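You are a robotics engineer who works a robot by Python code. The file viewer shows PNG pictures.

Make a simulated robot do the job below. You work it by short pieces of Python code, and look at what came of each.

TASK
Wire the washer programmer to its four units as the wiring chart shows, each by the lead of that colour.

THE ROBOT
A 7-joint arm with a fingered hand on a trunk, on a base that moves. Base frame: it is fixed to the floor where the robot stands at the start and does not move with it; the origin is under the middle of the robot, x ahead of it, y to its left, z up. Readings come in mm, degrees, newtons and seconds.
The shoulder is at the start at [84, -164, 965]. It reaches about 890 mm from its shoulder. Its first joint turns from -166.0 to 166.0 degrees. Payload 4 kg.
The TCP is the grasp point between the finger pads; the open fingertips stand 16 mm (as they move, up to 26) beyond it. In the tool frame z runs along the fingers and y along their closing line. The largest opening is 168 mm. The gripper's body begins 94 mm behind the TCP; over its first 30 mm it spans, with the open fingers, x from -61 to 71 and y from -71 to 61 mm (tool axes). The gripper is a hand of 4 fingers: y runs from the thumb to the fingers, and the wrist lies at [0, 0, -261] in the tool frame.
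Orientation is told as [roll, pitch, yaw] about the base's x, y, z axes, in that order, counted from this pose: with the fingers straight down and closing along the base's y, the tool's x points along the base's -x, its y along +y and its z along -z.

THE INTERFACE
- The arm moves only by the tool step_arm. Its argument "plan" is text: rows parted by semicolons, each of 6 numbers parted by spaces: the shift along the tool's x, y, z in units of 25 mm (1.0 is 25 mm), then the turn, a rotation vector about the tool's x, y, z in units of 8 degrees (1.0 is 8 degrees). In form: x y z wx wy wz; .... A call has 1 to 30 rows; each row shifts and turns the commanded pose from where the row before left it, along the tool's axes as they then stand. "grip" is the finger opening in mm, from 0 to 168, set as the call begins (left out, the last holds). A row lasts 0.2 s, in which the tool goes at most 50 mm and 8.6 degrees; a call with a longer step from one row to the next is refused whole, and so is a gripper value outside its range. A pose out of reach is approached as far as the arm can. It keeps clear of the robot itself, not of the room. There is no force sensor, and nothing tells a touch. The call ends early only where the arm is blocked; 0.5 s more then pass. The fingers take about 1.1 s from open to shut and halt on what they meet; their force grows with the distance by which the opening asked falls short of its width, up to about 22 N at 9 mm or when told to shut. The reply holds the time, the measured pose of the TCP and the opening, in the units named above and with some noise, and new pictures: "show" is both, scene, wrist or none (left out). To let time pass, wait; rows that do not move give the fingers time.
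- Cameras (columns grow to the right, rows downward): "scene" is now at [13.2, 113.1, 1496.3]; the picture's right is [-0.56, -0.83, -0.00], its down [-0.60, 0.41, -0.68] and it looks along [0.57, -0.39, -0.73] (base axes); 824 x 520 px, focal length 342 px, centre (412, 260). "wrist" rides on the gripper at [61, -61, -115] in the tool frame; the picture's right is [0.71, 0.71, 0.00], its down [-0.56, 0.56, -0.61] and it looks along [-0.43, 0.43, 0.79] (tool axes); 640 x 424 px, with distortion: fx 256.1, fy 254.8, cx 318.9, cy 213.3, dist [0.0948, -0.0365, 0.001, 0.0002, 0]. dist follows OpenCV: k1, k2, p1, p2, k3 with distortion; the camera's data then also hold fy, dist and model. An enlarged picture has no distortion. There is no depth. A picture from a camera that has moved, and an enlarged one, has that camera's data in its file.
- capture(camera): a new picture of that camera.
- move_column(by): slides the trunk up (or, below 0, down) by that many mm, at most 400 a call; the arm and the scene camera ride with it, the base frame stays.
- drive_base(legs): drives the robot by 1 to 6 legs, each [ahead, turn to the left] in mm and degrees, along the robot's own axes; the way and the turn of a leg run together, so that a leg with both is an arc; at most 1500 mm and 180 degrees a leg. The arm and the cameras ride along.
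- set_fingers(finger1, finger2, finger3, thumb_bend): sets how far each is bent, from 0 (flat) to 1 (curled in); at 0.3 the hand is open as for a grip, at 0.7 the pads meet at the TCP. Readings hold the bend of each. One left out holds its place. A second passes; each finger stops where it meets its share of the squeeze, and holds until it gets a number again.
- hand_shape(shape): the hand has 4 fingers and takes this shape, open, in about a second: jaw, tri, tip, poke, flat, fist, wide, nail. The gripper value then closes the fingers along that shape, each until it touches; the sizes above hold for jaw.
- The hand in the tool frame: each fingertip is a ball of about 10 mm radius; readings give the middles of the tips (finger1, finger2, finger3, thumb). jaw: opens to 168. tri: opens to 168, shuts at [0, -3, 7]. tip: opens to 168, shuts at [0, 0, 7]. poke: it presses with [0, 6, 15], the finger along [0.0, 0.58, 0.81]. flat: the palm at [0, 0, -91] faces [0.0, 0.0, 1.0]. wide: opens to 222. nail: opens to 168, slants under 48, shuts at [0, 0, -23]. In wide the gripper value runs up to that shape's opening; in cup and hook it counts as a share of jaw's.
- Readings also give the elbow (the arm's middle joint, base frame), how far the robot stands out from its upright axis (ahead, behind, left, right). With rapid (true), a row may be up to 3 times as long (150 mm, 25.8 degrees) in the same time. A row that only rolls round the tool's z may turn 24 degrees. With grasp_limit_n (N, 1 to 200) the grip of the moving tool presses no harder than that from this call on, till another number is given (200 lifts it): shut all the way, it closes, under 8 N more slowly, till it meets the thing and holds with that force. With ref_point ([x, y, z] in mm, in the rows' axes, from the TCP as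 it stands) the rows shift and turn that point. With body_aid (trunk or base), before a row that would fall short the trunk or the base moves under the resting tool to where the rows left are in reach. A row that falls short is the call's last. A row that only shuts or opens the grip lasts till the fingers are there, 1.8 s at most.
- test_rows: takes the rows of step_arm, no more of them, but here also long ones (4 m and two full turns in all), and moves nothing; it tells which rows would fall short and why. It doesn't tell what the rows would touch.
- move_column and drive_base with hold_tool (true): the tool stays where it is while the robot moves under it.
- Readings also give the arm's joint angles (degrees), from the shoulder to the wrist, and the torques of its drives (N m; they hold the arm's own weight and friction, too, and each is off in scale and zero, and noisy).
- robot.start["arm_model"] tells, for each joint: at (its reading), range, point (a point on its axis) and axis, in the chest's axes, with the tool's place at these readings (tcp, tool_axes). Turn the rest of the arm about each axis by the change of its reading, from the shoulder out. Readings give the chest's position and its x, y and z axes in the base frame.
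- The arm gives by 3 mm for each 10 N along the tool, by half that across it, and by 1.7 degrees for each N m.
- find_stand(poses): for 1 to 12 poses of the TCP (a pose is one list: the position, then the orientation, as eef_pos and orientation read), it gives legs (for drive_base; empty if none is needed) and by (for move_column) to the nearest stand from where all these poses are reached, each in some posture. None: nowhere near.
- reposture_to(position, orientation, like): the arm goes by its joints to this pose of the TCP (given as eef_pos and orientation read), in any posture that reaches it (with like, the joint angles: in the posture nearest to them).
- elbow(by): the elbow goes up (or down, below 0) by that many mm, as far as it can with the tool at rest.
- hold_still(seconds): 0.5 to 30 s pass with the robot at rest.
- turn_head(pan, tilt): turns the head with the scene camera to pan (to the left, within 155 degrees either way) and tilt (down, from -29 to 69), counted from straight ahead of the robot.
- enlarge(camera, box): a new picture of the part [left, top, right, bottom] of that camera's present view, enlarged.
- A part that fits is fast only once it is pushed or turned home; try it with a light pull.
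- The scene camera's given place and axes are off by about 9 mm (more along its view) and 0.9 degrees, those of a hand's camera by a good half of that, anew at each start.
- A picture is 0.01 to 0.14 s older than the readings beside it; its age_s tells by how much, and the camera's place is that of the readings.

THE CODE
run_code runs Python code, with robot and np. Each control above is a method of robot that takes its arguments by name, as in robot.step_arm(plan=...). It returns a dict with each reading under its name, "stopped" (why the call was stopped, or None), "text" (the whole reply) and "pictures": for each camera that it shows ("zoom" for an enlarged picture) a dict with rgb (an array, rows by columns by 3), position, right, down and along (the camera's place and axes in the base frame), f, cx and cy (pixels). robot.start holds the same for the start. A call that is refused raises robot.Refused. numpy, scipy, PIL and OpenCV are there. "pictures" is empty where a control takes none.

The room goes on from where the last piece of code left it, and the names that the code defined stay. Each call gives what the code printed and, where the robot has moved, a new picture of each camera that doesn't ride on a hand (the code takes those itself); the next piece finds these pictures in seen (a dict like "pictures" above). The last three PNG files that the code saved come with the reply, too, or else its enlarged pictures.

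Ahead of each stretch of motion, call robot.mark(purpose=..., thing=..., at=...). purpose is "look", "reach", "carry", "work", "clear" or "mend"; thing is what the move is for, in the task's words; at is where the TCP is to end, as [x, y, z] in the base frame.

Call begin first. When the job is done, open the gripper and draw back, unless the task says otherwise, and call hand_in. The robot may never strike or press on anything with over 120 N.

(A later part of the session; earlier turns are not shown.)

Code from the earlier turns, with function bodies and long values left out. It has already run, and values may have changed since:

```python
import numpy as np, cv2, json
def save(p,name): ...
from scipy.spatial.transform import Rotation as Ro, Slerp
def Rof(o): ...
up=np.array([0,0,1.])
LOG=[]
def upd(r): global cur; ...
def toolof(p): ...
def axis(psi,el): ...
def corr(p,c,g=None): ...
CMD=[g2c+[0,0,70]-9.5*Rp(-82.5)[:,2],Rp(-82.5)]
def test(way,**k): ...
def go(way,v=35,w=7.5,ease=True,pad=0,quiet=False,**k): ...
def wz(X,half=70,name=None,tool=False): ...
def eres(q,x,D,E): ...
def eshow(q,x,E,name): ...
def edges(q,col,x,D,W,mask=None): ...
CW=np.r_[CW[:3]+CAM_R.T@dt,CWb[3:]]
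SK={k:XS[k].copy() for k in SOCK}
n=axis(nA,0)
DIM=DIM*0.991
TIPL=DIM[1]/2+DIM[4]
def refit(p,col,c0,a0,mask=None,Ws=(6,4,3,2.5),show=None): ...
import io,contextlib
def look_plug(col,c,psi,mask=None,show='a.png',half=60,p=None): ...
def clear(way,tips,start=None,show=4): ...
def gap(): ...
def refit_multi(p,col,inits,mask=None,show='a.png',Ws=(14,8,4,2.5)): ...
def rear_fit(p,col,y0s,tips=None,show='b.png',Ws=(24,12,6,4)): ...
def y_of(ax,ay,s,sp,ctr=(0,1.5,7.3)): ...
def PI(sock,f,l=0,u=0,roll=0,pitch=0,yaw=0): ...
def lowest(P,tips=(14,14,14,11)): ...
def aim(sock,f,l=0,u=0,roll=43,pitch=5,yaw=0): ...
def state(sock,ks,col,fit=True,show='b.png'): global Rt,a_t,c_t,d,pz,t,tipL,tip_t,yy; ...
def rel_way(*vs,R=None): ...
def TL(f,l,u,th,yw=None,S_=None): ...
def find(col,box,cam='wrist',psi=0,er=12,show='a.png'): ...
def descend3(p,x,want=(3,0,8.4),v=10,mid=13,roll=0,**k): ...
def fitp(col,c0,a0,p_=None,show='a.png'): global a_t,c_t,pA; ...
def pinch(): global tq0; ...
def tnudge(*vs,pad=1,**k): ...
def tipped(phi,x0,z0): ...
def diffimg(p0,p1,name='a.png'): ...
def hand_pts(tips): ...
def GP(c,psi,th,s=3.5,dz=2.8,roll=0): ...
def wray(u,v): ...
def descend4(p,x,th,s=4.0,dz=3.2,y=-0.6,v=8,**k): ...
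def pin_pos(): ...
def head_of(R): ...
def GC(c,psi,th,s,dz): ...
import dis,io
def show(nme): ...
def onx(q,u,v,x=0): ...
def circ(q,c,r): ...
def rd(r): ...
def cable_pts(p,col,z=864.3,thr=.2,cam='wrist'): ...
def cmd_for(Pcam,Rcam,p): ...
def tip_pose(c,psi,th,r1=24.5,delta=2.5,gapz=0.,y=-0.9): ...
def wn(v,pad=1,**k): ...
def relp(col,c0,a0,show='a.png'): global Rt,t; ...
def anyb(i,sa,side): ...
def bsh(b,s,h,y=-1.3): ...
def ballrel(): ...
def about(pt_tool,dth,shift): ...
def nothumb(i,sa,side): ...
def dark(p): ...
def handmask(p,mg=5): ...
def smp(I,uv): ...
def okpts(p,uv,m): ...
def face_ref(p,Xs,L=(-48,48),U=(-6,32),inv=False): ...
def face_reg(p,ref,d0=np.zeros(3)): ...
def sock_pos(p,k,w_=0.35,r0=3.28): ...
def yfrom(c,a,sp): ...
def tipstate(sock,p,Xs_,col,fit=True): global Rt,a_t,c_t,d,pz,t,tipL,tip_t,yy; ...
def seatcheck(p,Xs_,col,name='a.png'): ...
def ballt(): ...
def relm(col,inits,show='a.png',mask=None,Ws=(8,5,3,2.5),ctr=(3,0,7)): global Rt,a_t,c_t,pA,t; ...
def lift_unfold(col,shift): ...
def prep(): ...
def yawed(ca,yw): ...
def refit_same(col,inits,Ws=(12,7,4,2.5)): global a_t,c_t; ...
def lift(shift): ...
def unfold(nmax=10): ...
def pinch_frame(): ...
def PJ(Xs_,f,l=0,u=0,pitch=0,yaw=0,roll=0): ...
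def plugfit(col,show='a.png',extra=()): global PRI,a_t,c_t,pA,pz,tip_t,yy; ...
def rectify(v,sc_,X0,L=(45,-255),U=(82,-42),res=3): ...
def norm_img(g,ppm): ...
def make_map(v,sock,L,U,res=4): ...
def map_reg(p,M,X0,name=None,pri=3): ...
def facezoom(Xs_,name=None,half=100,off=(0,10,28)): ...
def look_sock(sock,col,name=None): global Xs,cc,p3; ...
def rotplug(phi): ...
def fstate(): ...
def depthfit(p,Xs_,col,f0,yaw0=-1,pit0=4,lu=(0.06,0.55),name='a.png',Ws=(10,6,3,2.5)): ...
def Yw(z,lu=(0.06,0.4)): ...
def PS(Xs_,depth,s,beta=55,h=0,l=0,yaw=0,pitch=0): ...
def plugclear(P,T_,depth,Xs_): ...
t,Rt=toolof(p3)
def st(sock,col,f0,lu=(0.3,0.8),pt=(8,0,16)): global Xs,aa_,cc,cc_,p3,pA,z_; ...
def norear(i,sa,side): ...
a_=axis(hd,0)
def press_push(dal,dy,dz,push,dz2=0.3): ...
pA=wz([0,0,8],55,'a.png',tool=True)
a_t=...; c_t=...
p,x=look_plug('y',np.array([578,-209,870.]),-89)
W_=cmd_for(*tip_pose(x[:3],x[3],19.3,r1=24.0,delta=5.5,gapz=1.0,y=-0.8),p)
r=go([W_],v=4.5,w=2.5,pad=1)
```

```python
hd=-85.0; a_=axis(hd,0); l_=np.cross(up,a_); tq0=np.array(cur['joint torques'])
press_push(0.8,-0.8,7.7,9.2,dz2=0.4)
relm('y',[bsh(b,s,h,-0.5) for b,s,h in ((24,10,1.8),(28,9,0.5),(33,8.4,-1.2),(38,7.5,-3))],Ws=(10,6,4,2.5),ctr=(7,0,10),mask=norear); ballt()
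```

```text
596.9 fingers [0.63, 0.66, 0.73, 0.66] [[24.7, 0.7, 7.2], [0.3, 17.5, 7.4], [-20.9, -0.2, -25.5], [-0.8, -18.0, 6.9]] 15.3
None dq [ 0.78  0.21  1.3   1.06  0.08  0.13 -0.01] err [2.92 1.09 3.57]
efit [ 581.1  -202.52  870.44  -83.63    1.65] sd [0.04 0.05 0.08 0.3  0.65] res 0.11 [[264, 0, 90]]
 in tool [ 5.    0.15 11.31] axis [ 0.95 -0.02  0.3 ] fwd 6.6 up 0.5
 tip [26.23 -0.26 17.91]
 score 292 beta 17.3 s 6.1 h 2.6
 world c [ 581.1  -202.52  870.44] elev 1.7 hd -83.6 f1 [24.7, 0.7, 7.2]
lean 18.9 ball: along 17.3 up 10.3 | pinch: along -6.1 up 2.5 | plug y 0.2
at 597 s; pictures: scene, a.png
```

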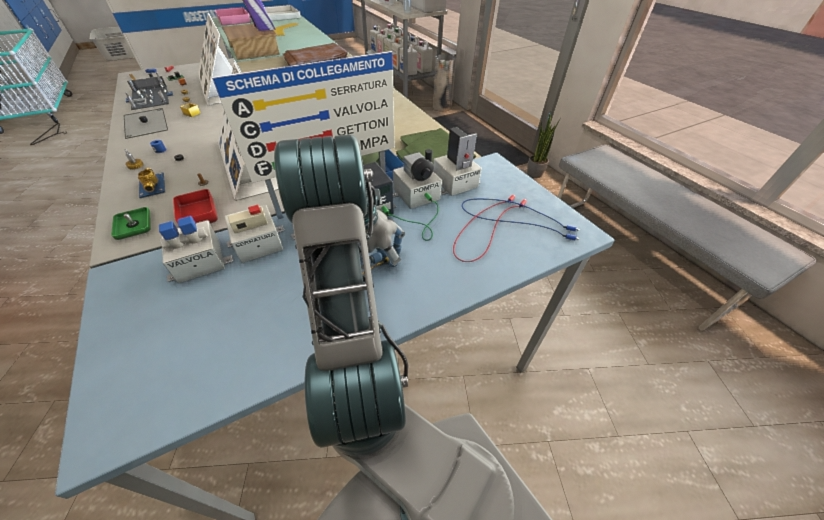

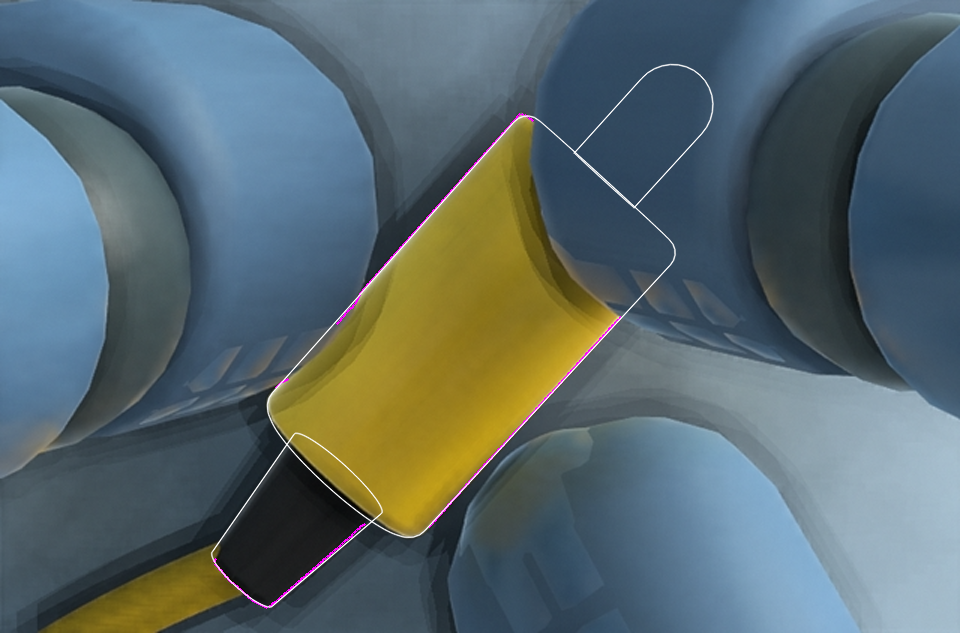

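```python
keep=list(CMD); R2=about([24.5,0,7],0.7,np.zeros(3))[1]
hd=-84.0; a_=axis(hd,0); l_=np.cross(up,a_)
W1=(CMD[0]+8*up-1.5*a_,CMD[1]); W2=about([24.5,0,7],0.7,8.8*up-9.2*a_+0.6*CMD[1][:,1])
r=go([W1,W2],v=5,pad=1,grasp_limit_n=200); rd(r)
relm('y',[bsh(19,s,h,y) for s in (13,15) for h in (7,9) for y in (-0.4,)],Ws=(14,8,4,2.5),ctr=(7,0,10)); ballt()
```

```text
t 598.6 err [ 0.87 -0.18  0.08] [ 0.26  0.38 -0.17] q [-21.1, 42.4, 30.0, 103.5, 21.3, 36.3, 139.9] 
 bend [0.63, 0.66, 0.73, 0.66] tips [0.3, 17.5, 7.4] [-0.8, -18.0, 6.9] chest z 1091.0
598.6 fingers [0.63, 0.66, 0.73, 0.66] [[24.7, 0.7, 7.2], [0.3, 17.5, 7.4], [-20.9, -0.2, -25.5], [-0.8, -18.0, 6.9]] 15.3
efit [ 622.3  -207.74  987.21  -81.04   52.87] sd [0.33 0.08 0.98 0.11 0.58] res 0.54 [[75, 0, 45]]
 in tool [ 56.12 -42.77 -87.64] axis [ 0.83 -0.04 -0.56] fwd -27.2 up 106.6
 tip [  74.51  -43.58 -100.09]
 score 62 beta -34.1 s 99.5 h -46.9
 world c [ 622.3  -207.74  987.21] elev 52.9 hd -81.0 f1 [24.7, 0.7, 7.2]
lean 18.8 ball: along 0.9 up -99.9 | pinch: along -22.5 up -107.7 | plug y -42.8
at 599 s; pictures: scene, a.png
```

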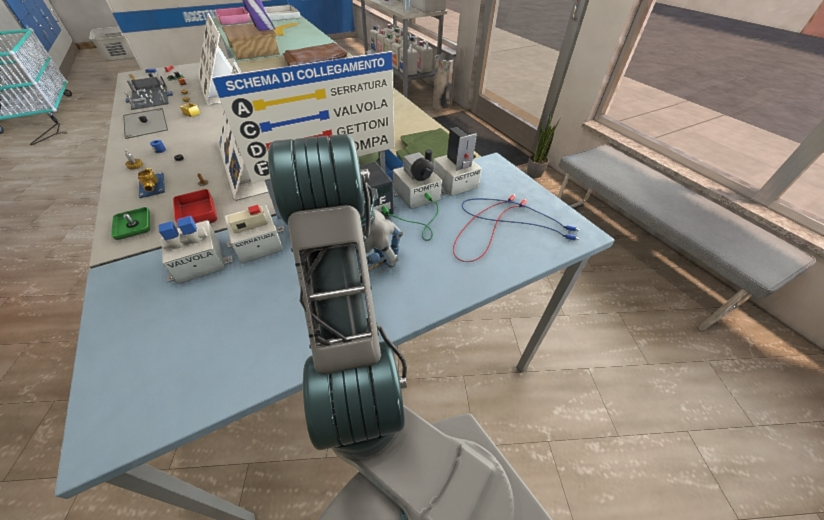

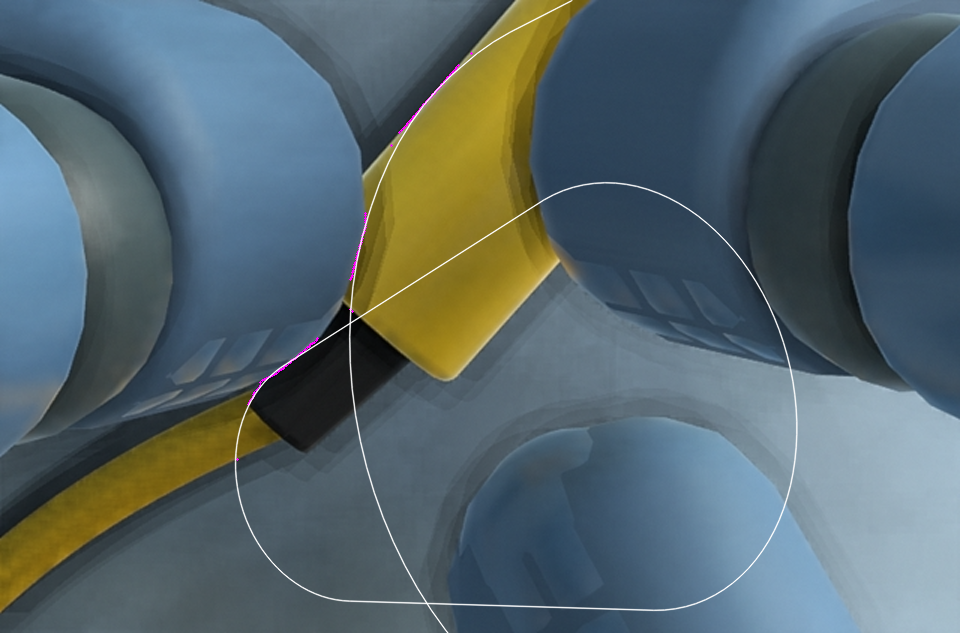

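```python
refit_same('y',[bsh(19,s,h,y) for s in (15,16) for h in (9,10.5) for y in (-1.5,-2.5)],Ws=(12,7,4,2.5))
```

```text
efit [ 581.82 -203.95  871.74  -84.61   -0.88] sd [0.05 0.02 0.12 0.16 0.36] res 0.06 [[188, 0, 99]]
 in tool [11.76 -3.33 19.42] axis [ 0.94 -0.    0.34] fwd 17.1 up -0.5
 tip [32.68 -3.43 26.92]
 score 268 beta 19.7 s 15.3 h 7.7
lean 18.8 ball: along 8.3 up 15.7 | pinch: along -15.1 up 8.0 | plug y -3.3
at 599 s; pictures: a.png
```

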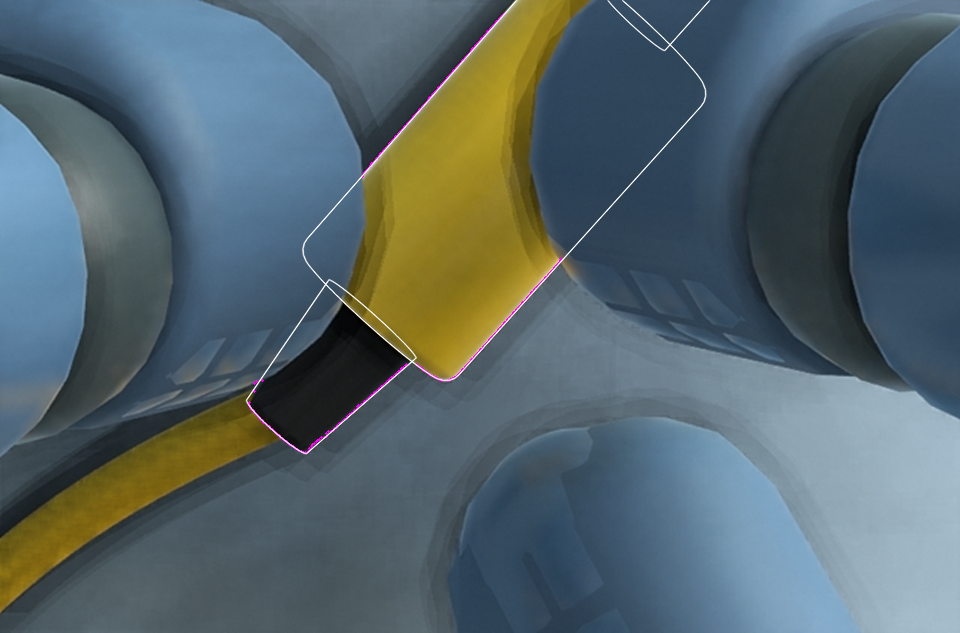

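```python
hd=-84.6; a_=axis(hd,0); l_=np.cross(up,a_); tq0=np.array(cur['joint torques'])
yv=CMD[1][:,1].copy()
W0=(CMD[0]-1.9*yv-1.5*up,CMD[1]); W1=(CMD[0]-0.2*a_-1.9*yv-7.2*up,CMD[1])
r=go([W0,W1],v=3,pad=1,grasp_limit_n=8,quiet=True); rd(r); print('dq',np.array(r['joint torques'])-tq0,'err',np.array(r['eef_pos'])-CMD[0])
def relm2(col,inits,Ws=(10,6,4,2.5),ctr=(7,0,10),mask=None,half=55,new=True):
    """as relm, but fits that run off from their start are dropped"""
    global c_t,a_t,t,Rt,pA
    if new: pA=wz(list(ctr),half,tool=True)
    q=corr(pA,CW); t,Rt=toolof(pA); out=[]; mask=mask or anyb
    for c0,a0 in inits:
        try:
            with contextlib.redirect_stdout(io.StringIO()): c,a=refit(pA,col,c0,a0,mask=mask,Ws=Ws)
            if np.linalg.norm(c-c0)>6 or a@a0<np.cos(np.radians(14)): continue
            aw=Rt@a; y=np.r_[t+Rt@c,np.degrees(np.arctan2(aw[1],aw[0])),np.degrees(np.arcsin(aw[2]))]
            E=edges(q,col,y,DIM,3,anyb); out.append(((np.abs(eres(q,y,DIM,E))<.6).sum(),c,a,y,E))
        except Exception as e: continue
    out.sort(key=lambda o:-o[0])
    for sc,c,a,y,E in out[:3]:
        b=np.arctan2(a[2],a[0]); dd=c-[0,0,7]; print(' score',sc,'beta %.1f s %.1f h %.1f y %.1f ay %.2f'%(np.degrees(b),dd[0]*np.cos(b)+dd[2]*np.sin(b),-dd[0]*np.sin(b)+dd[2]*np.cos(b),c[1],a[1]),'world',y)
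    sc,c_t,a_t,y,E=out[0]; eshow(q,y,E,'a.png')
relm2('y',[bsh(19,s,h,y) for s in (13.5,15) for h in (3,5) for y in (-0.7,-2)],Ws=(14,8,4,2.5)); ballt()
```

```text
600.0 fingers [0.63, 0.66, 0.73, 0.66] [[24.7, 0.7, 7.2], [0.3, 17.5, 7.4], [-20.9, -0.2, -25.5], [-0.8, -18.0, 6.9]] 15.7
dq [-0.02  0.61  2.47  2.06 -0.49  0.32  0.01] err [2.3  0.04 4.48]
 score 308 beta 20.9 s 15.1 h 4.4 y -0.7 ay -0.01 world [ 582.75 -203.86  871.64  -84.42   -1.46]
 score 308 beta 20.9 s 15.1 h 4.4 y -0.7 ay -0.01 world [ 582.75 -203.86  871.63  -84.43   -1.48]
 score 308 beta 20.9 s 15.1 h 4.4 y -0.7 ay -0.01 world [ 582.75 -203.86  871.63  -84.43   -1.47]
lean 19.4 ball: along 8.4 up 12.8 | pinch: along -15.0 up 4.8 | plug y -0.7
at 600 s; pictures: scene, a.png
```

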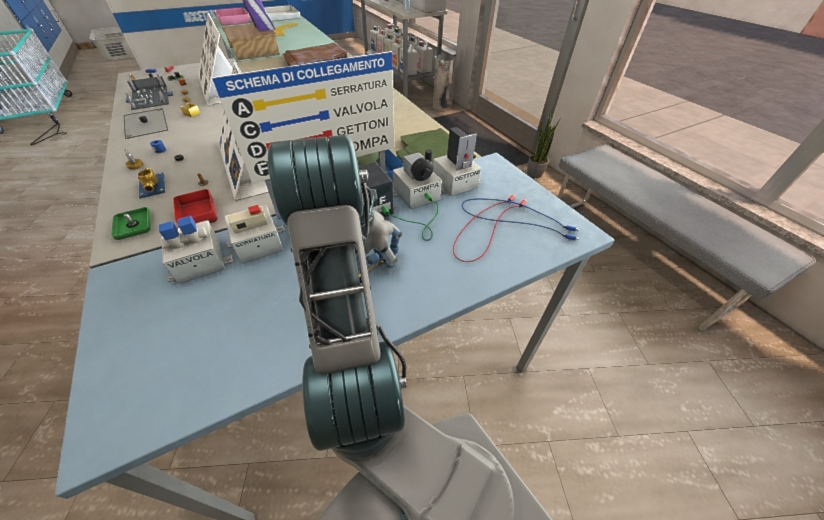

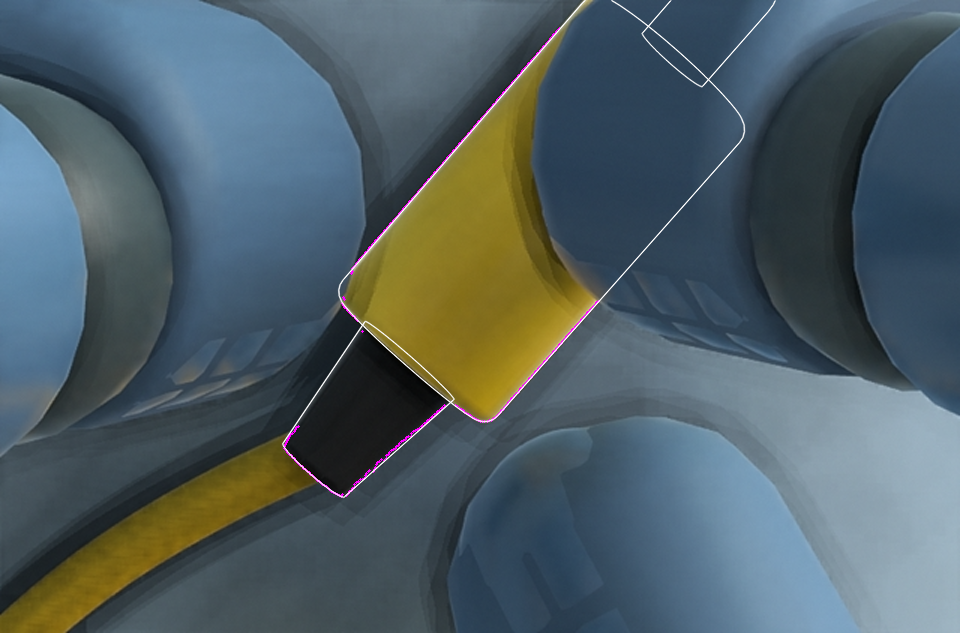

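```python
r=go([about([24.5,0,7],-0.7,7.5*a_)],v=2,pad=1,quiet=True); rd(r); print('dq',np.array(r['joint torques'])-tq0,'err',np.array(r['eef_pos'])-CMD[0])
relm2('y',[bsh(b,s,h,-0.6) for b,s,h in ((20,12,3.5),(20,10.6,2.7),(26,11,1.5),(31,9,0),(36,8,-2))],Ws=(14,8,4,2.5),mask=norear); ballt()
```

```text
601.5 fingers [0.63, 0.66, 0.73, 0.66] [[24.7, 0.7, 7.2], [0.1, 17.7, 5.5], [-20.9, -0.2, -25.5], [-0.8, -18.0, 6.9]] 15.3
dq [ 0.23  0.42  0.3   0.44 -0.24 -0.08 -0.02] err [2.1  1.59 1.27]
 score 328 beta 17.3 s 9.6 h 1.3 y -0.6 ay -0.06 world [ 580.55 -205.26  872.03  -81.73    1.41]
 score 328 beta 17.3 s 9.6 h 1.3 y -0.6 ay -0.06 world [ 580.55 -205.26  872.03  -81.73    1.42]
 score 278 beta 21.8 s 7.9 h 0.8 y -0.5 ay -0.03 world [ 580.29 -203.53  871.96  -83.48   -3.01]
lean 18.8 ball: along 13.9 up 8.9 | pinch: along -9.6 up 1.1 | plug y -0.6
at 602 s; pictures: scene, a.png
```

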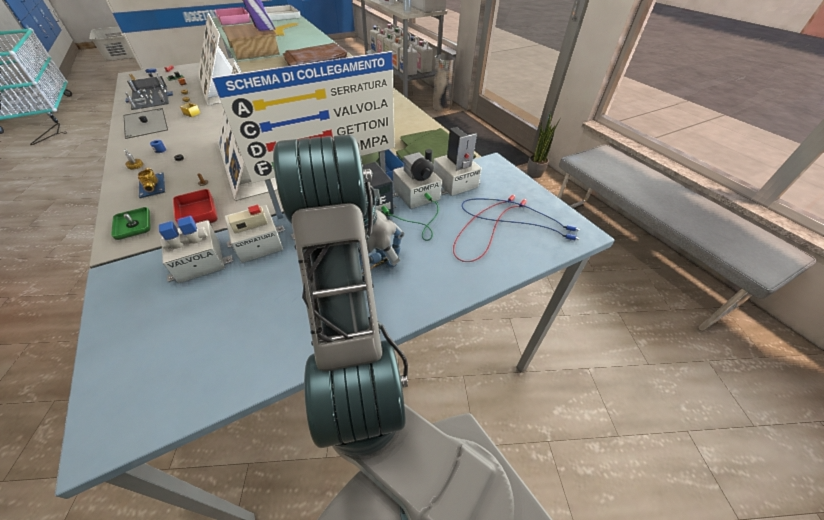

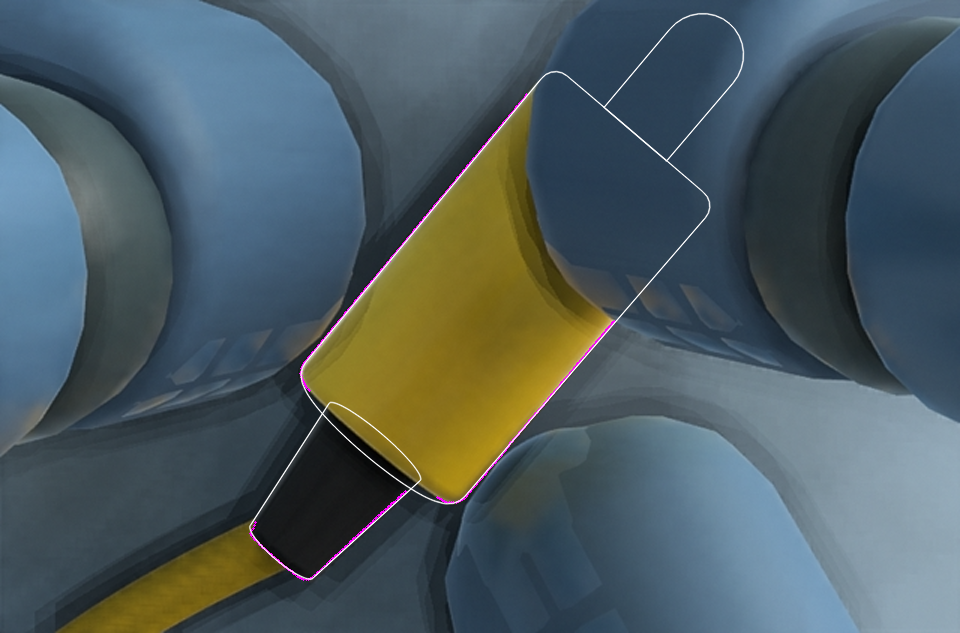

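```python
for L_ in LOG:
    if 558<L_['clock']<563 or 570<L_['clock']<574 or 594<L_['clock']<603 or 504<L_['clock']<509.5:
        R_=Rof(L_['orientation']); P_w=np.array(L_['eef_pos']); T_=np.array(L_['fingertips']); Wd=P_w+T_@R_.T
        print(L_['clock'],'tcp',P_w,'ori',L_['orientation'],'z f1,f2,th',np.round(Wd[[0,1,3],2],1),'f1',T_[0],L_['bend'],'tq',L_['joint torques'][2:4],L_['joint torques'][5])
```

```text
504.9 tcp [ 549.5 -167.8  882.5] ori [0.3, 19.0, -179.0] z f1,f2,th [883.6 876.6 875.3] f1 [23.7  0.3  7. ] [0.63, 0.66, 0.73, 0.66] tq [-8.99, -5.07] -0.38
505.8 tcp [ 550.  -168.4  879.7] ori [0.4, 19.3, -178.8] z f1,f2,th [882.8 873.9 872.5] f1 [25.3  0.3  5.6] [0.63, 0.66, 0.73, 0.66] tq [-8.09, -3.51] -0.17
507.0 tcp [ 556.6 -169.1  880.4] ori [0.4, 18.6, -179.0] z f1,f2,th [882.4 874.5 873.1] f1 [21.9 -0.1  5.3] [0.65, 0.66, 0.73, 0.66] tq [-8.36, -4.45] -0.32
508.4 tcp [ 559.7 -169.2  879.5] ori [0.4, 18.7, -179.0] z f1,f2,th [881.5 873.7 872.2] f1 [21.9 -0.1  5.3] [0.65, 0.66, 0.73, 0.66] tq [-8.08, -3.38] -0.15
508.9 tcp [ 560.8 -168.5  879. ] ori [0.4, 18.7, -179.0] z f1,f2,th [880.9 873.2 871.7] f1 [20.9  0.6  5.1] [0.65, 0.66, 0.73, 0.66] tq [-8.02, -3.53] -0.01
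558.4 tcp [ 570.6 -203.4  884.3] ori [0.3, 19.0, 102.0] z f1,f2,th [885.8 877.6 877.1] f1 [25.3  0.6  7.1] [0.63, 0.66, 0.73, 0.66] tq [-12.82, -5.43] -0.44
559.4 tcp [ 568.7 -204.5  880. ] ori [0.2, 19.3, 102.0] z f1,f2,th [882.7 873.3 872.8] f1 [25.5  0.1  6.1] [0.63, 0.66, 0.73, 0.66] tq [-10.67, -3.87] -0.12
560.5 tcp [ 571.3 -208.4  879.1] ori [0.2, 18.8, 102.0] z f1,f2,th [880.6 872.4 871.9] f1 [22.1 -0.3  5.9] [0.64, 0.66, 0.73, 0.66] tq [-11.48, -4.35] -0.31
561.6 tcp [ 572.1 -212.2  880. ] ori [0.2, 18.8, 101.9] z f1,f2,th [882.2 873.3 872.8] f1 [21.8  0.   5.1] [0.64, 0.66, 0.73, 0.66] tq [-11.33, -4.34] -0.26
562.3 tcp [ 571.9 -212.1  880. ] ori [0.2, 18.9, 102.0] z f1,f2,th [882.2 873.3 872.8] f1 [21.8  0.   5.1] [0.64, 0.66, 0.73, 0.66] tq [-10.84, -4.08] -0.26
570.6 tcp [ 571.6 -199.5  884.9] ori [-0.1, 18.9, 92.4] z f1,f2,th [886.5 878.8 878.5] f1 [24.7  0.1  6.8] [0.63, 0.66, 0.73, 0.66] tq [-13.18, -5.42] -0.43
572.3 tcp [ 572.4 -205.1  880.7] ori [-0.2, 18.6, 92.4] z f1,f2,th [882.2 874.5 874.3] f1 [21.8  0.7  5.8] [0.64, 0.66, 0.73, 0.66] tq [-11.51, -4.28] -0.26
573.3 tcp [ 572.7 -207.7  881.2] ori [-0.2, 18.6, 92.4] z f1,f2,th [882.7 875.  874.8] f1 [21.8  0.7  5.8] [0.64, 0.66, 0.73, 0.66] tq [-11.77, -4.71] -0.12
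594.4 tcp [ 577.  -185.5  884.5] ori [0.0, 19.2, 95.2] z f1,f2,th [885.8 877.6 877.7] f1 [24.7  0.7  7.2] [0.63, 0.66, 0.73, 0.66] tq [-12.87, -5.4] -0.37
596.9 tcp [ 579.8 -194.5  879.4] ori [0.2, 18.9, 95.4] z f1,f2,th [880.6 872.6 872.6] f1 [24.7  0.7  7.2] [0.63, 0.66, 0.73, 0.66] tq [-11.57, -4.34] -0.24
598.6 tcp [ 576.2 -186.7  884.4] ori [0.3, 18.9, 95.3] z f1,f2,th [885.6 877.6 877.5] f1 [24.7  0.7  7.2] [0.63, 0.66, 0.73, 0.66] tq [-12.75, -5.36] -0.34
600.0 tcp [ 579.5 -186.1  881.6] ori [0.0, 19.4, 95.0] z f1,f2,th [883.  874.7 874.8] f1 [24.7  0.7  7.2] [0.63, 0.66, 0.73, 0.66] tq [-10.28, -3.3] -0.02
601.5 tcp [ 580.  -192.   878.7] ori [0.2, 18.7, 95.1] z f1,f2,th [879.8 873.6 871.8] f1 [24.7  0.7  7.2] [0.63, 0.66, 0.73, 0.66] tq [-12.45, -4.92] -0.42
at 602 s; pictures: none, as the robot has not moved
```

```python
hd=-82.0; a_=axis(hd,0); l_=np.cross(up,a_)
Rn=Ro.from_rotvec(up*np.radians(2.6)).as_matrix()@about([24.5,0,7],0.7,np.zeros(3))[1]
ballw=CMD[0]+CMD[1]@[24.5,0,7]
W1=(CMD[0]+6*up-1*a_,CMD[1]); W2=(ballw+8.3*up-6.0*a_-0.6*CMD[1][:,1]-Rn@[24.5,0,7],Rn)
r=go([W1,W2],v=5,pad=0,grasp_limit_n=200,quiet=True)
r=upd(robot.set_fingers(finger1=0.59,finger2=0.62)); rd(r)
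r=upd(robot.set_fingers(finger1=0.638,finger2=0.668)); rd(r); print('err',np.array(r['eef_pos'])-CMD[0])
relm2('y',[bsh(19,s,h,y) for s in (14,16) for h in (8,10) for y in (-0.4,-2)],Ws=(14,8,4,2.5)); ballt()
```

```text
603.5 fingers [0.59, 0.62, 0.73, 0.66] [[32.0, 0.4, 7.9], [0.3, 26.6, 7.4], [-20.9, -0.2, -25.5], [-0.8, -18.0, 6.9]] 22.2
604.4 fingers [0.63, 0.66, 0.73, 0.66] [[24.9, -0.9, 6.8], [0.2, 17.7, 7.2], [-20.9, -0.2, -25.5], [-0.8, -18.0, 6.9]] 15.5
err [ 3.48  0.54 -0.02]
 score 315 beta 20.1 s 14.4 h 8.7 y 0.1 ay 0.03 world [ 580.76 -204.85  871.85  -83.8    -0.78]
 score 312 beta 19.9 s 14.4 h 8.8 y 0.1 ay 0.03 world [ 580.76 -204.85  871.86  -83.7    -0.6 ]
 score 312 beta 19.9 s 14.4 h 8.8 y 0.1 ay 0.03 world [ 580.76 -204.85  871.86  -83.7    -0.59]
lean 19.3 ball: along 9.2 up 17.3 | pinch: along -14.3 up 8.9 | plug y 0.1
at 604 s; pictures: scene, a.png
```

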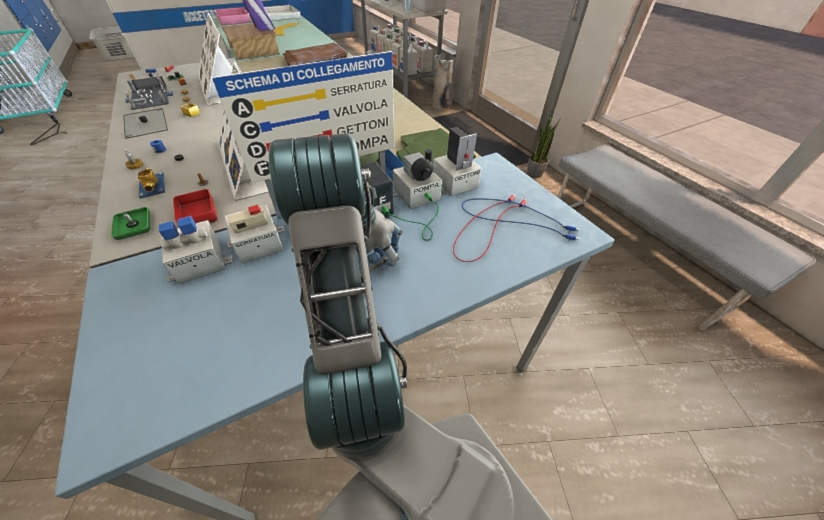

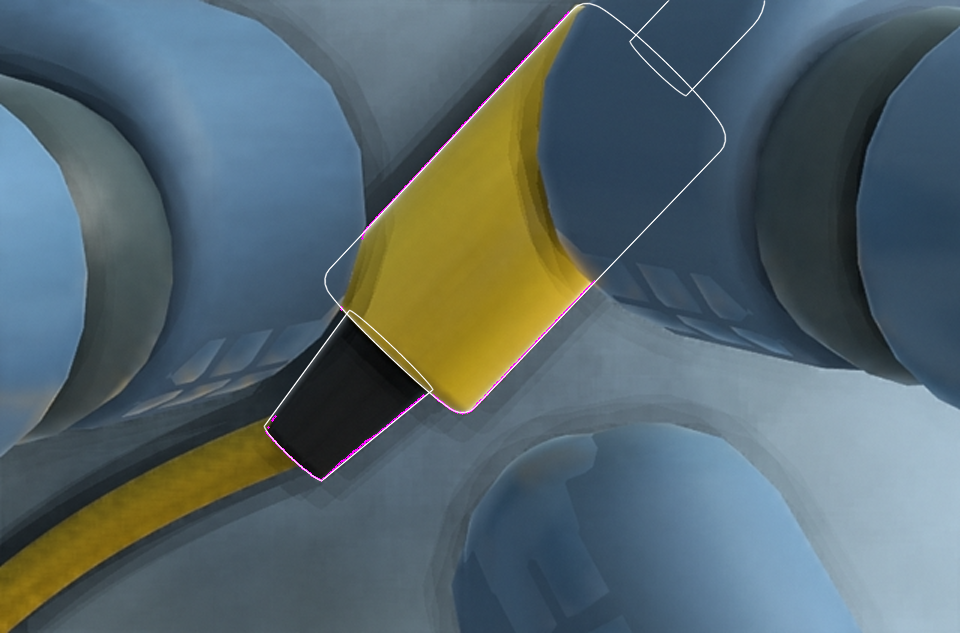

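```python
hd=-83.0; a_=axis(hd,0); l_=np.cross(up,a_); tq0=np.array(cur['joint torques'])
press_push(-0.7,0.3,7.3,4.0,dz2=0.2)
relm2('y',[bsh(b,s,h,-0.6) for b,s,h in ((20,13.5,4),(20,12,3.5),(20,10.6,2.7),(26,11,1.5),(31,9,0))],Ws=(14,8,4,2.5),mask=norear); ballt()
```

```text
606.2 fingers [0.64, 0.66, 0.73, 0.66] [[22.2, 0.5, 6.1], [0.2, 17.7, 7.2], [-20.9, -0.2, -25.5], [-0.8, -18.0, 6.9]] 13.9
None dq [-0.17  0.85  1.05  0.91 -0.17  0.14  0.02] err [1.68 0.94 2.37]
 score 277 beta 14.0 s 11.0 h 4.4 y 0.1 ay 0.00 world [ 580.1  -202.83  870.9   -82.18    4.56]
 score 277 beta 14.0 s 11.0 h 4.4 y 0.1 ay 0.00 world [ 580.1  -202.83  870.9   -82.18    4.55]
 score 277 beta 14.0 s 11.0 h 4.4 y 0.1 ay 0.00 world [ 580.1  -202.83  870.91  -82.18    4.57]
lean 18.6 ball: along 9.5 up 11.4 | pinch: along -11.3 up 3.5 | plug y 0.1
at 606 s; pictures: scene, a.png
```

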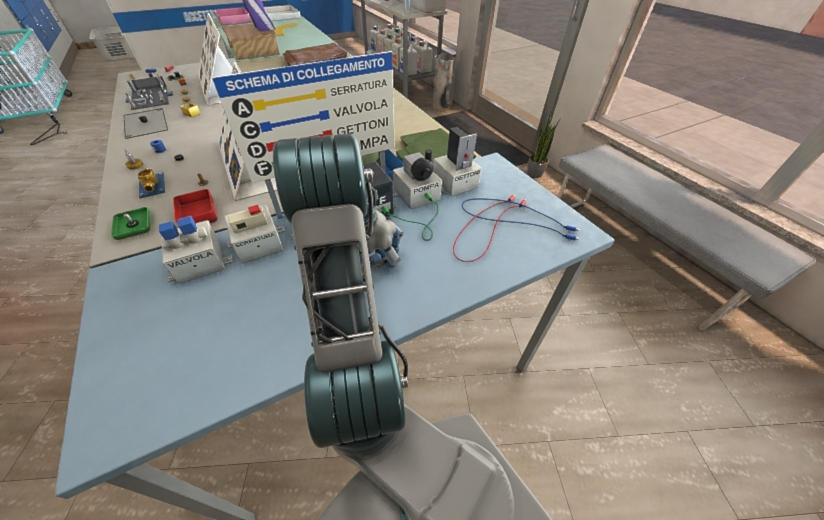

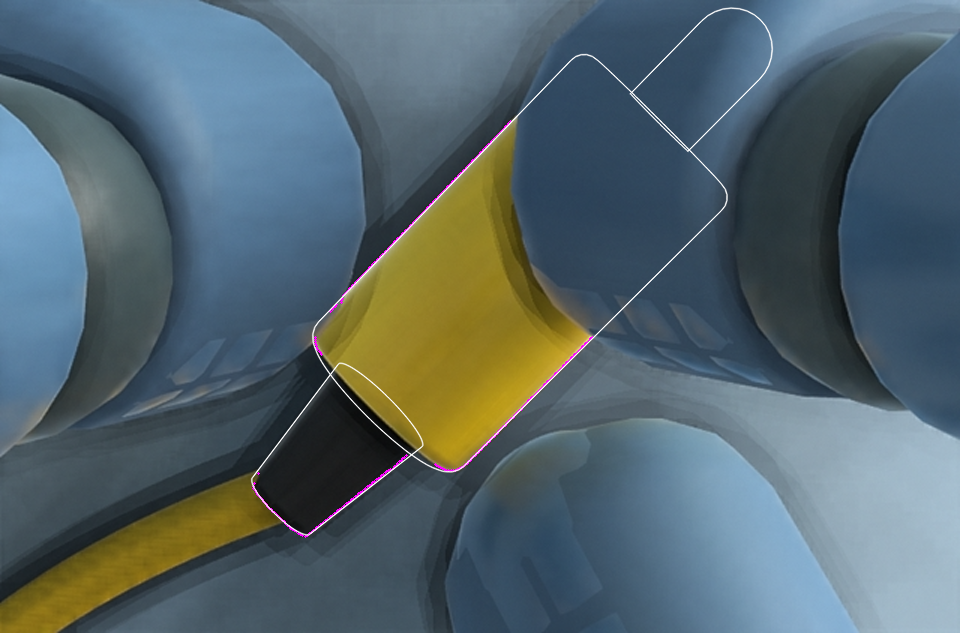

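```python
r=go([about([24.5,0,7],0,3.5*a_-0.6*up+0.3*CMD[1][:,1])],v=1.8,pad=1,quiet=True); rd(r); print('dq',np.array(r['joint torques'])-tq0,'err',np.array(r['eef_pos'])-CMD[0])
relm2('y',[bsh(b,s,h,-0.2) for b,s,h in ((17,9,3),(20,10.6,2.7),(26,10,1),(31,9,-1),(36,8,-2.5))],Ws=(14,8,4,2.5),mask=norear); ballt()
```

```text
607.3 fingers [0.64, 0.66, 0.73, 0.66] [[22.3, 0.0, 4.7], [0.2, 17.7, 7.2], [-20.9, -0.2, -25.5], [-0.8, -18.0, 6.9]] 13.8
dq [ 0.37  0.28  1.22  0.7  -0.1   0.1   0.01] err [2.55 1.36 3.37]
 score 324 beta 22.7 s 10.1 h 0.7 y 0.2 ay 0.01 world [ 580.74 -205.36  872.78  -82.59   -4.19]
 score 324 beta 22.7 s 10.1 h 0.7 y 0.2 ay 0.01 world [ 580.74 -205.36  872.78  -82.6    -4.19]
 score 324 beta 22.7 s 10.1 h 0.7 y 0.2 ay 0.01 world [ 580.74 -205.36  872.77  -82.6    -4.2 ]
lean 18.5 ball: along 10.4 up 10.7 | pinch: along -10.0 up 1.4 | plug y 0.2
at 607 s; pictures: scene, a.png
```

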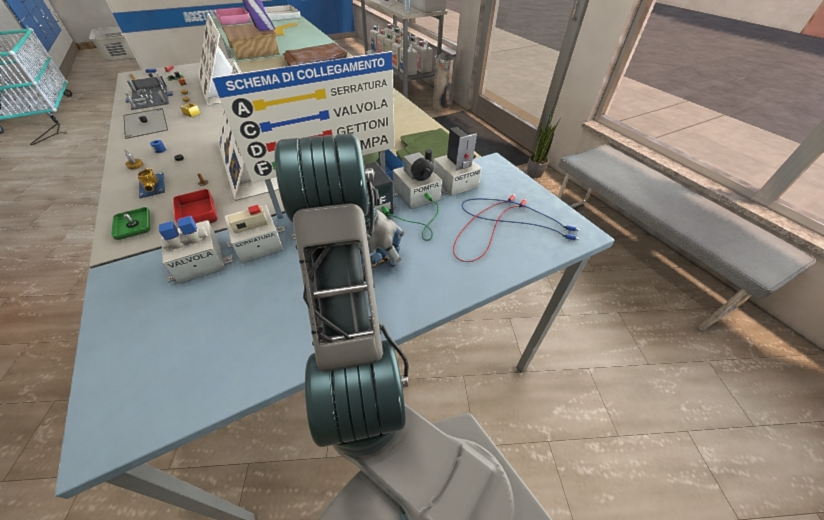

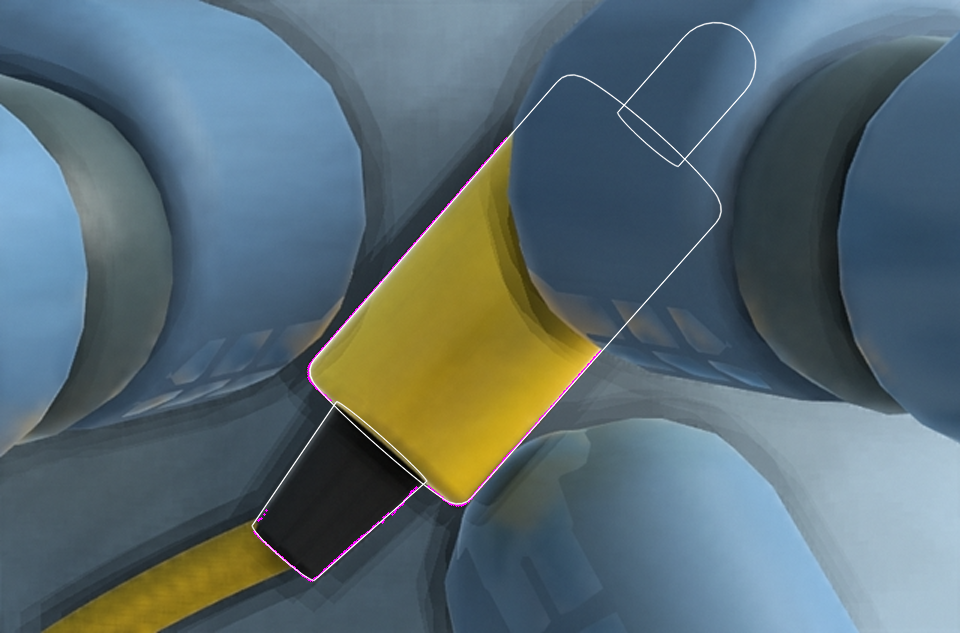

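```python
r=go([about([24.5,0,7],0,2.6*a_-0.3*up+0.3*CMD[1][:,1])],v=1.4,pad=1,quiet=True); rd(r); print('dq',np.array(r['joint torques'])-tq0,'err',np.array(r['eef_pos'])-CMD[0])
relm2('y',[bsh(b,s,h,-0.2) for b,s,h in ((18,8,2),(26,10,0),(31,9,-1),(35,8.5,-2.5),(39,8,-3))],Ws=(10,6,4,2.5),mask=norear); ballt()
```

```text
608.5 fingers [0.64, 0.66, 0.73, 0.66] [[22.3, 0.0, 4.7], [0.2, 17.7, 7.2], [-20.9, -0.2, -25.5], [-0.8, -18.0, 6.9]] 14.0
dq [-0.37  0.22  1.53  1.41 -0.11  0.25  0.04] err [2.73 1.28 2.37]
 score 313 beta 39.0 s 8.5 h -3.0 y 0.3 ay 0.02 world [ 580.5  -207.68  872.63  -83.54  -20.39]
 score 312 beta 39.0 s 8.5 h -3.0 y 0.3 ay 0.02 world [ 580.5  -207.68  872.63  -83.55  -20.4 ]
 score 312 beta 39.0 s 8.5 h -3.0 y 0.3 ay 0.02 world [ 580.5  -207.68  872.63  -83.55  -20.41]
lean 18.6 ball: along 11.3 up 9.4 | pinch: along -9.1 up 0.1 | plug y 0.3
at 609 s; pictures: scene, a.png
```

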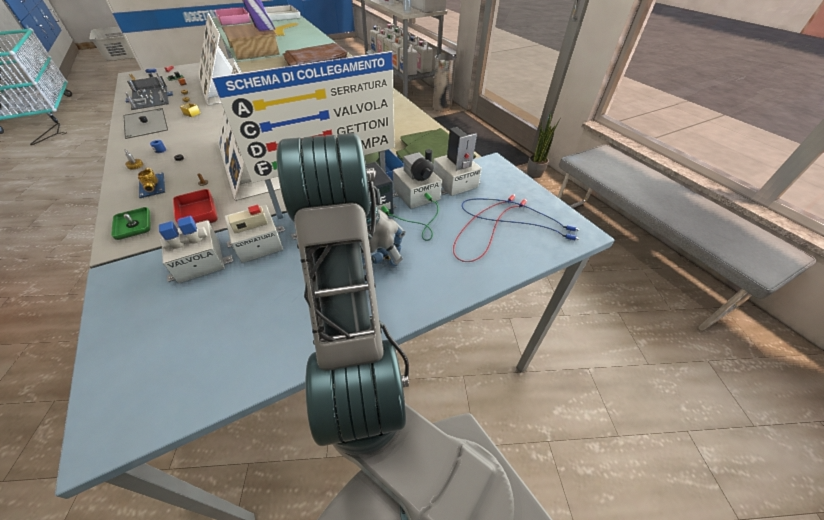

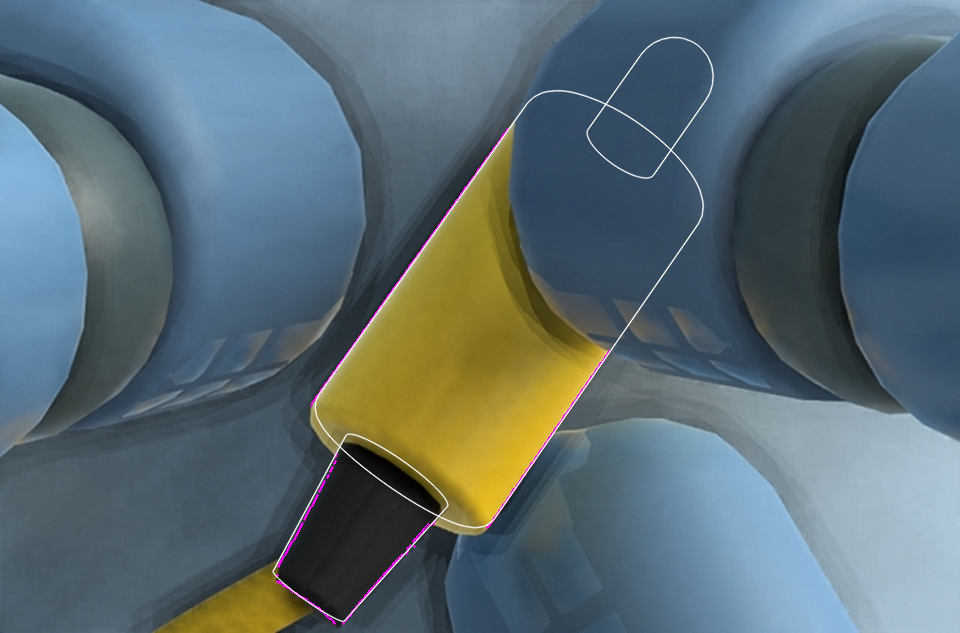

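```python
pinch(); rd(cur)
robot.mark(purpose='carry',thing='second yellow plug to SERRATURA',at=[float(v) for v in SK['S']-25*n])
if gap()<30.3 and abs(cur['fingertips'][1][1]+cur['fingertips'][3][1])<6:
    lift([8,14,30]); print(gap())
relm2('y',[yawed(bsh(b,s,h,y),yw) for b,s,h in ((36,8.5,-1),(41,8.2,-2.5)) for y,yw in ((0.5,0),(1.5,-3),(0.5,5))],Ws=(10,6,3,2.5),ctr=(5,0,8))
```

```text
bend [0.64, 0.67, 0.73, 0.69] [ 0.3 15.9  6.7] [  0.  -13.4   8.2] dist 29.3 dq [ 0.65  0.35  0.09 -0.04  0.01  0.09 -0.02] None
609.5 fingers [0.64, 0.67, 0.73, 0.69] [[23.6, -0.1, 5.6], [0.3, 15.9, 6.7], [-20.9, -0.2, -25.5], [0.0, -13.4, 8.2]] 10.9
610.9 fingers [0.64, 0.66, 0.73, 0.69] [[23.6, -0.1, 5.6], [-0.3, 16.6, 6.6], [-20.9, -0.2, -25.5], [0.7, -11.7, 8.2]] 11.5
28.362827785677506
 score 311 beta 40.2 s 8.7 h -1.6 y 1.7 ay 0.03 world [ 586.22 -193.08  902.41  -83.95  -21.73]
 score 311 beta 40.2 s 8.7 h -1.6 y 1.7 ay 0.03 world [ 586.22 -193.08  902.42  -83.95  -21.73]
 score 311 beta 40.2 s 8.7 h -1.6 y 1.7 ay 0.03 world [ 586.22 -193.08  902.42  -83.94  -21.72]
at 611 s; pictures: scene, a.png
```

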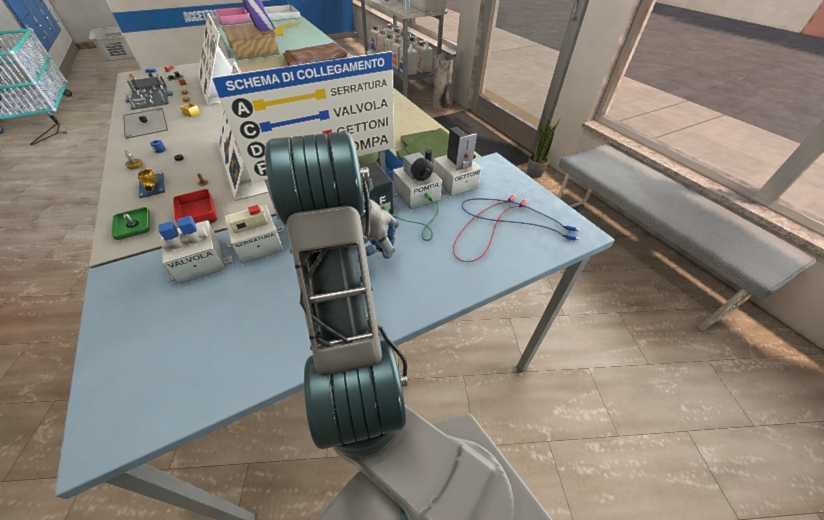

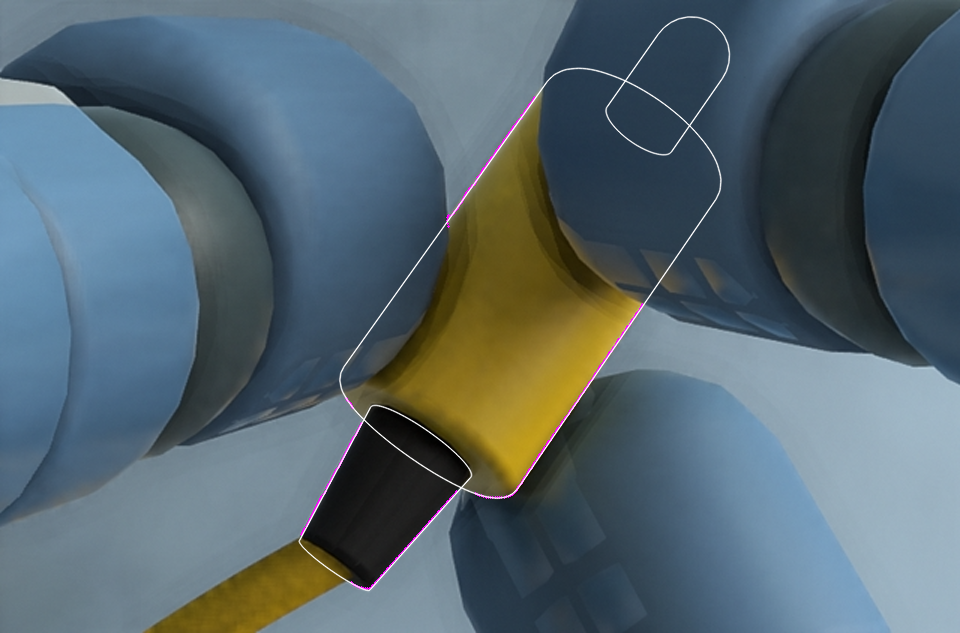

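```python
tip_t=c_t+TIPL*a_t
Xs=SK['S'].copy()
Pp=PJ(Xs,-24,0,2,pitch=-2)
print(Pp[0],'lean',np.degrees(np.arccos(-Pp[1][2,2])))
sl=Slerp([0,1],Ro.from_matrix([CMD[1],Pp[1]]))
way=[(np.array([590,-110,922.]),sl([0.25]).as_matrix()[0]),(np.array([615,-10,925.]),sl([0.6]).as_matrix()[0]),(np.array([665,65,917.]),sl([0.92]).as_matrix()[0]),Pp]
clear(way,(24,16,21,13))
c1,a1=rotplug(15); keep=(c_t,a_t,tip_t); c_t,a_t=c1,a1; tip_t=c_t+TIPL*a_t; Pf=PJ(Xs,20); c_t,a_t,tip_t=keep
test(way+[PJ(Xs,3),Pf],v=28,w=7)
```

```text
[714.31  82.24 905.43] lean 42.37702281247329
clear: [(15.3, 'table', 'f3tip', 1.0), (18.7, 'table', 'f3', 1.0), (27.7, 'S', 'f1tip', 1.0), (29.8, 'S', 'f1', 1.0)]
17 rows: every row is in reach
fingertips at the last pose, as now bent (base frame): [[777.0, 77.0, 920.0], [764.0, 61.0, 900.0], [726.0, 80.0, 902.0], [766.0, 90.0, 900.0]]
at 611 s; pictures: scene
```

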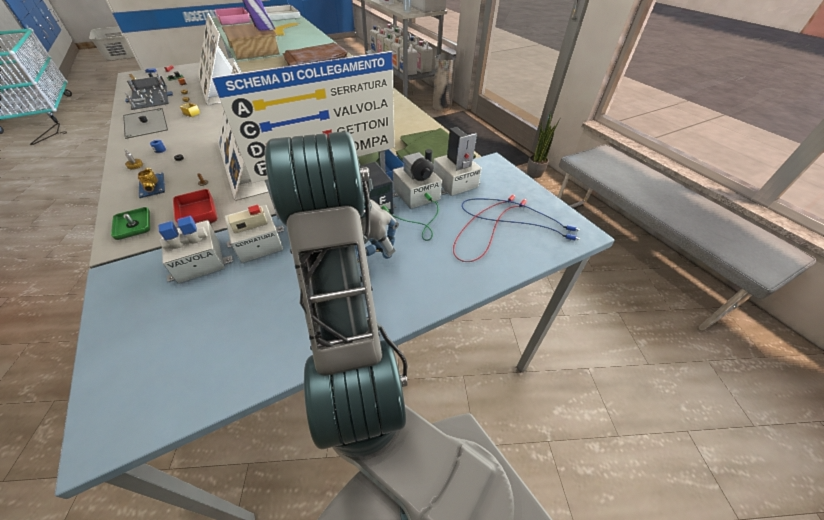

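```python
r=go(way,v=24,w=6,pad=1); rd(r); print(gap())
w=robot.capture(camera='wrist')['pictures']['wrist']; save(w,'b.png')
relm2('y',[(c_t,a_t)]+[yawed(bsh(b,s,h,1.7),yw) for b,s,h in ((33,8.7,0.5),(47,8.5,-2.5)) for yw in (0,6)],Ws=(10,6,3,2.5),ctr=(5,0,8)); tip_t=c_t+TIPL*a_t
look_sock('S','y','c.png')
```

```text
t 614.7 err [3.19 0.66 0.27] [-0.09  0.19 -0.19] q [-31.1, 31.3, 25.7, 119.0, 1.2, -6.8, 94.8] 
 bend [0.64, 0.66, 0.73, 0.69] tips [-0.3, 16.6, 6.6] [0.7, -11.7, 8.2] chest z 1091.0
614.7 fingers [0.64, 0.66, 0.73, 0.69] [[23.6, -0.1, 5.6], [-0.3, 16.6, 6.6], [-20.9, -0.2, -25.5], [0.7, -11.7, 8.2]] 11.5
28.362827785677506
 score 320 beta 41.9 s 8.7 h -1.8 y 1.7 ay 0.03 world [730.64  80.27 902.83  -5.41   0.29]
 score 320 beta 41.9 s 8.7 h -1.8 y 1.7 ay 0.03 world [730.64  80.27 902.83  -5.41   0.28]
 score 320 beta 41.9 s 8.7 h -1.8 y 1.7 ay 0.03 world [730.64  80.27 902.83  -5.41   0.29]
map reg n 3226 corr 0.925 d [-0.51  1.72  0.65] rot [ 0.14  0.5  -0.15]
PIN TIP rel S [-20.45  -0.91   1.4 ] yaw 0.1 nose-down -0.3  hand [-56.16   0.24   4.68]
at 615 s; pictures: scene, b.png, a.png, c.png
```

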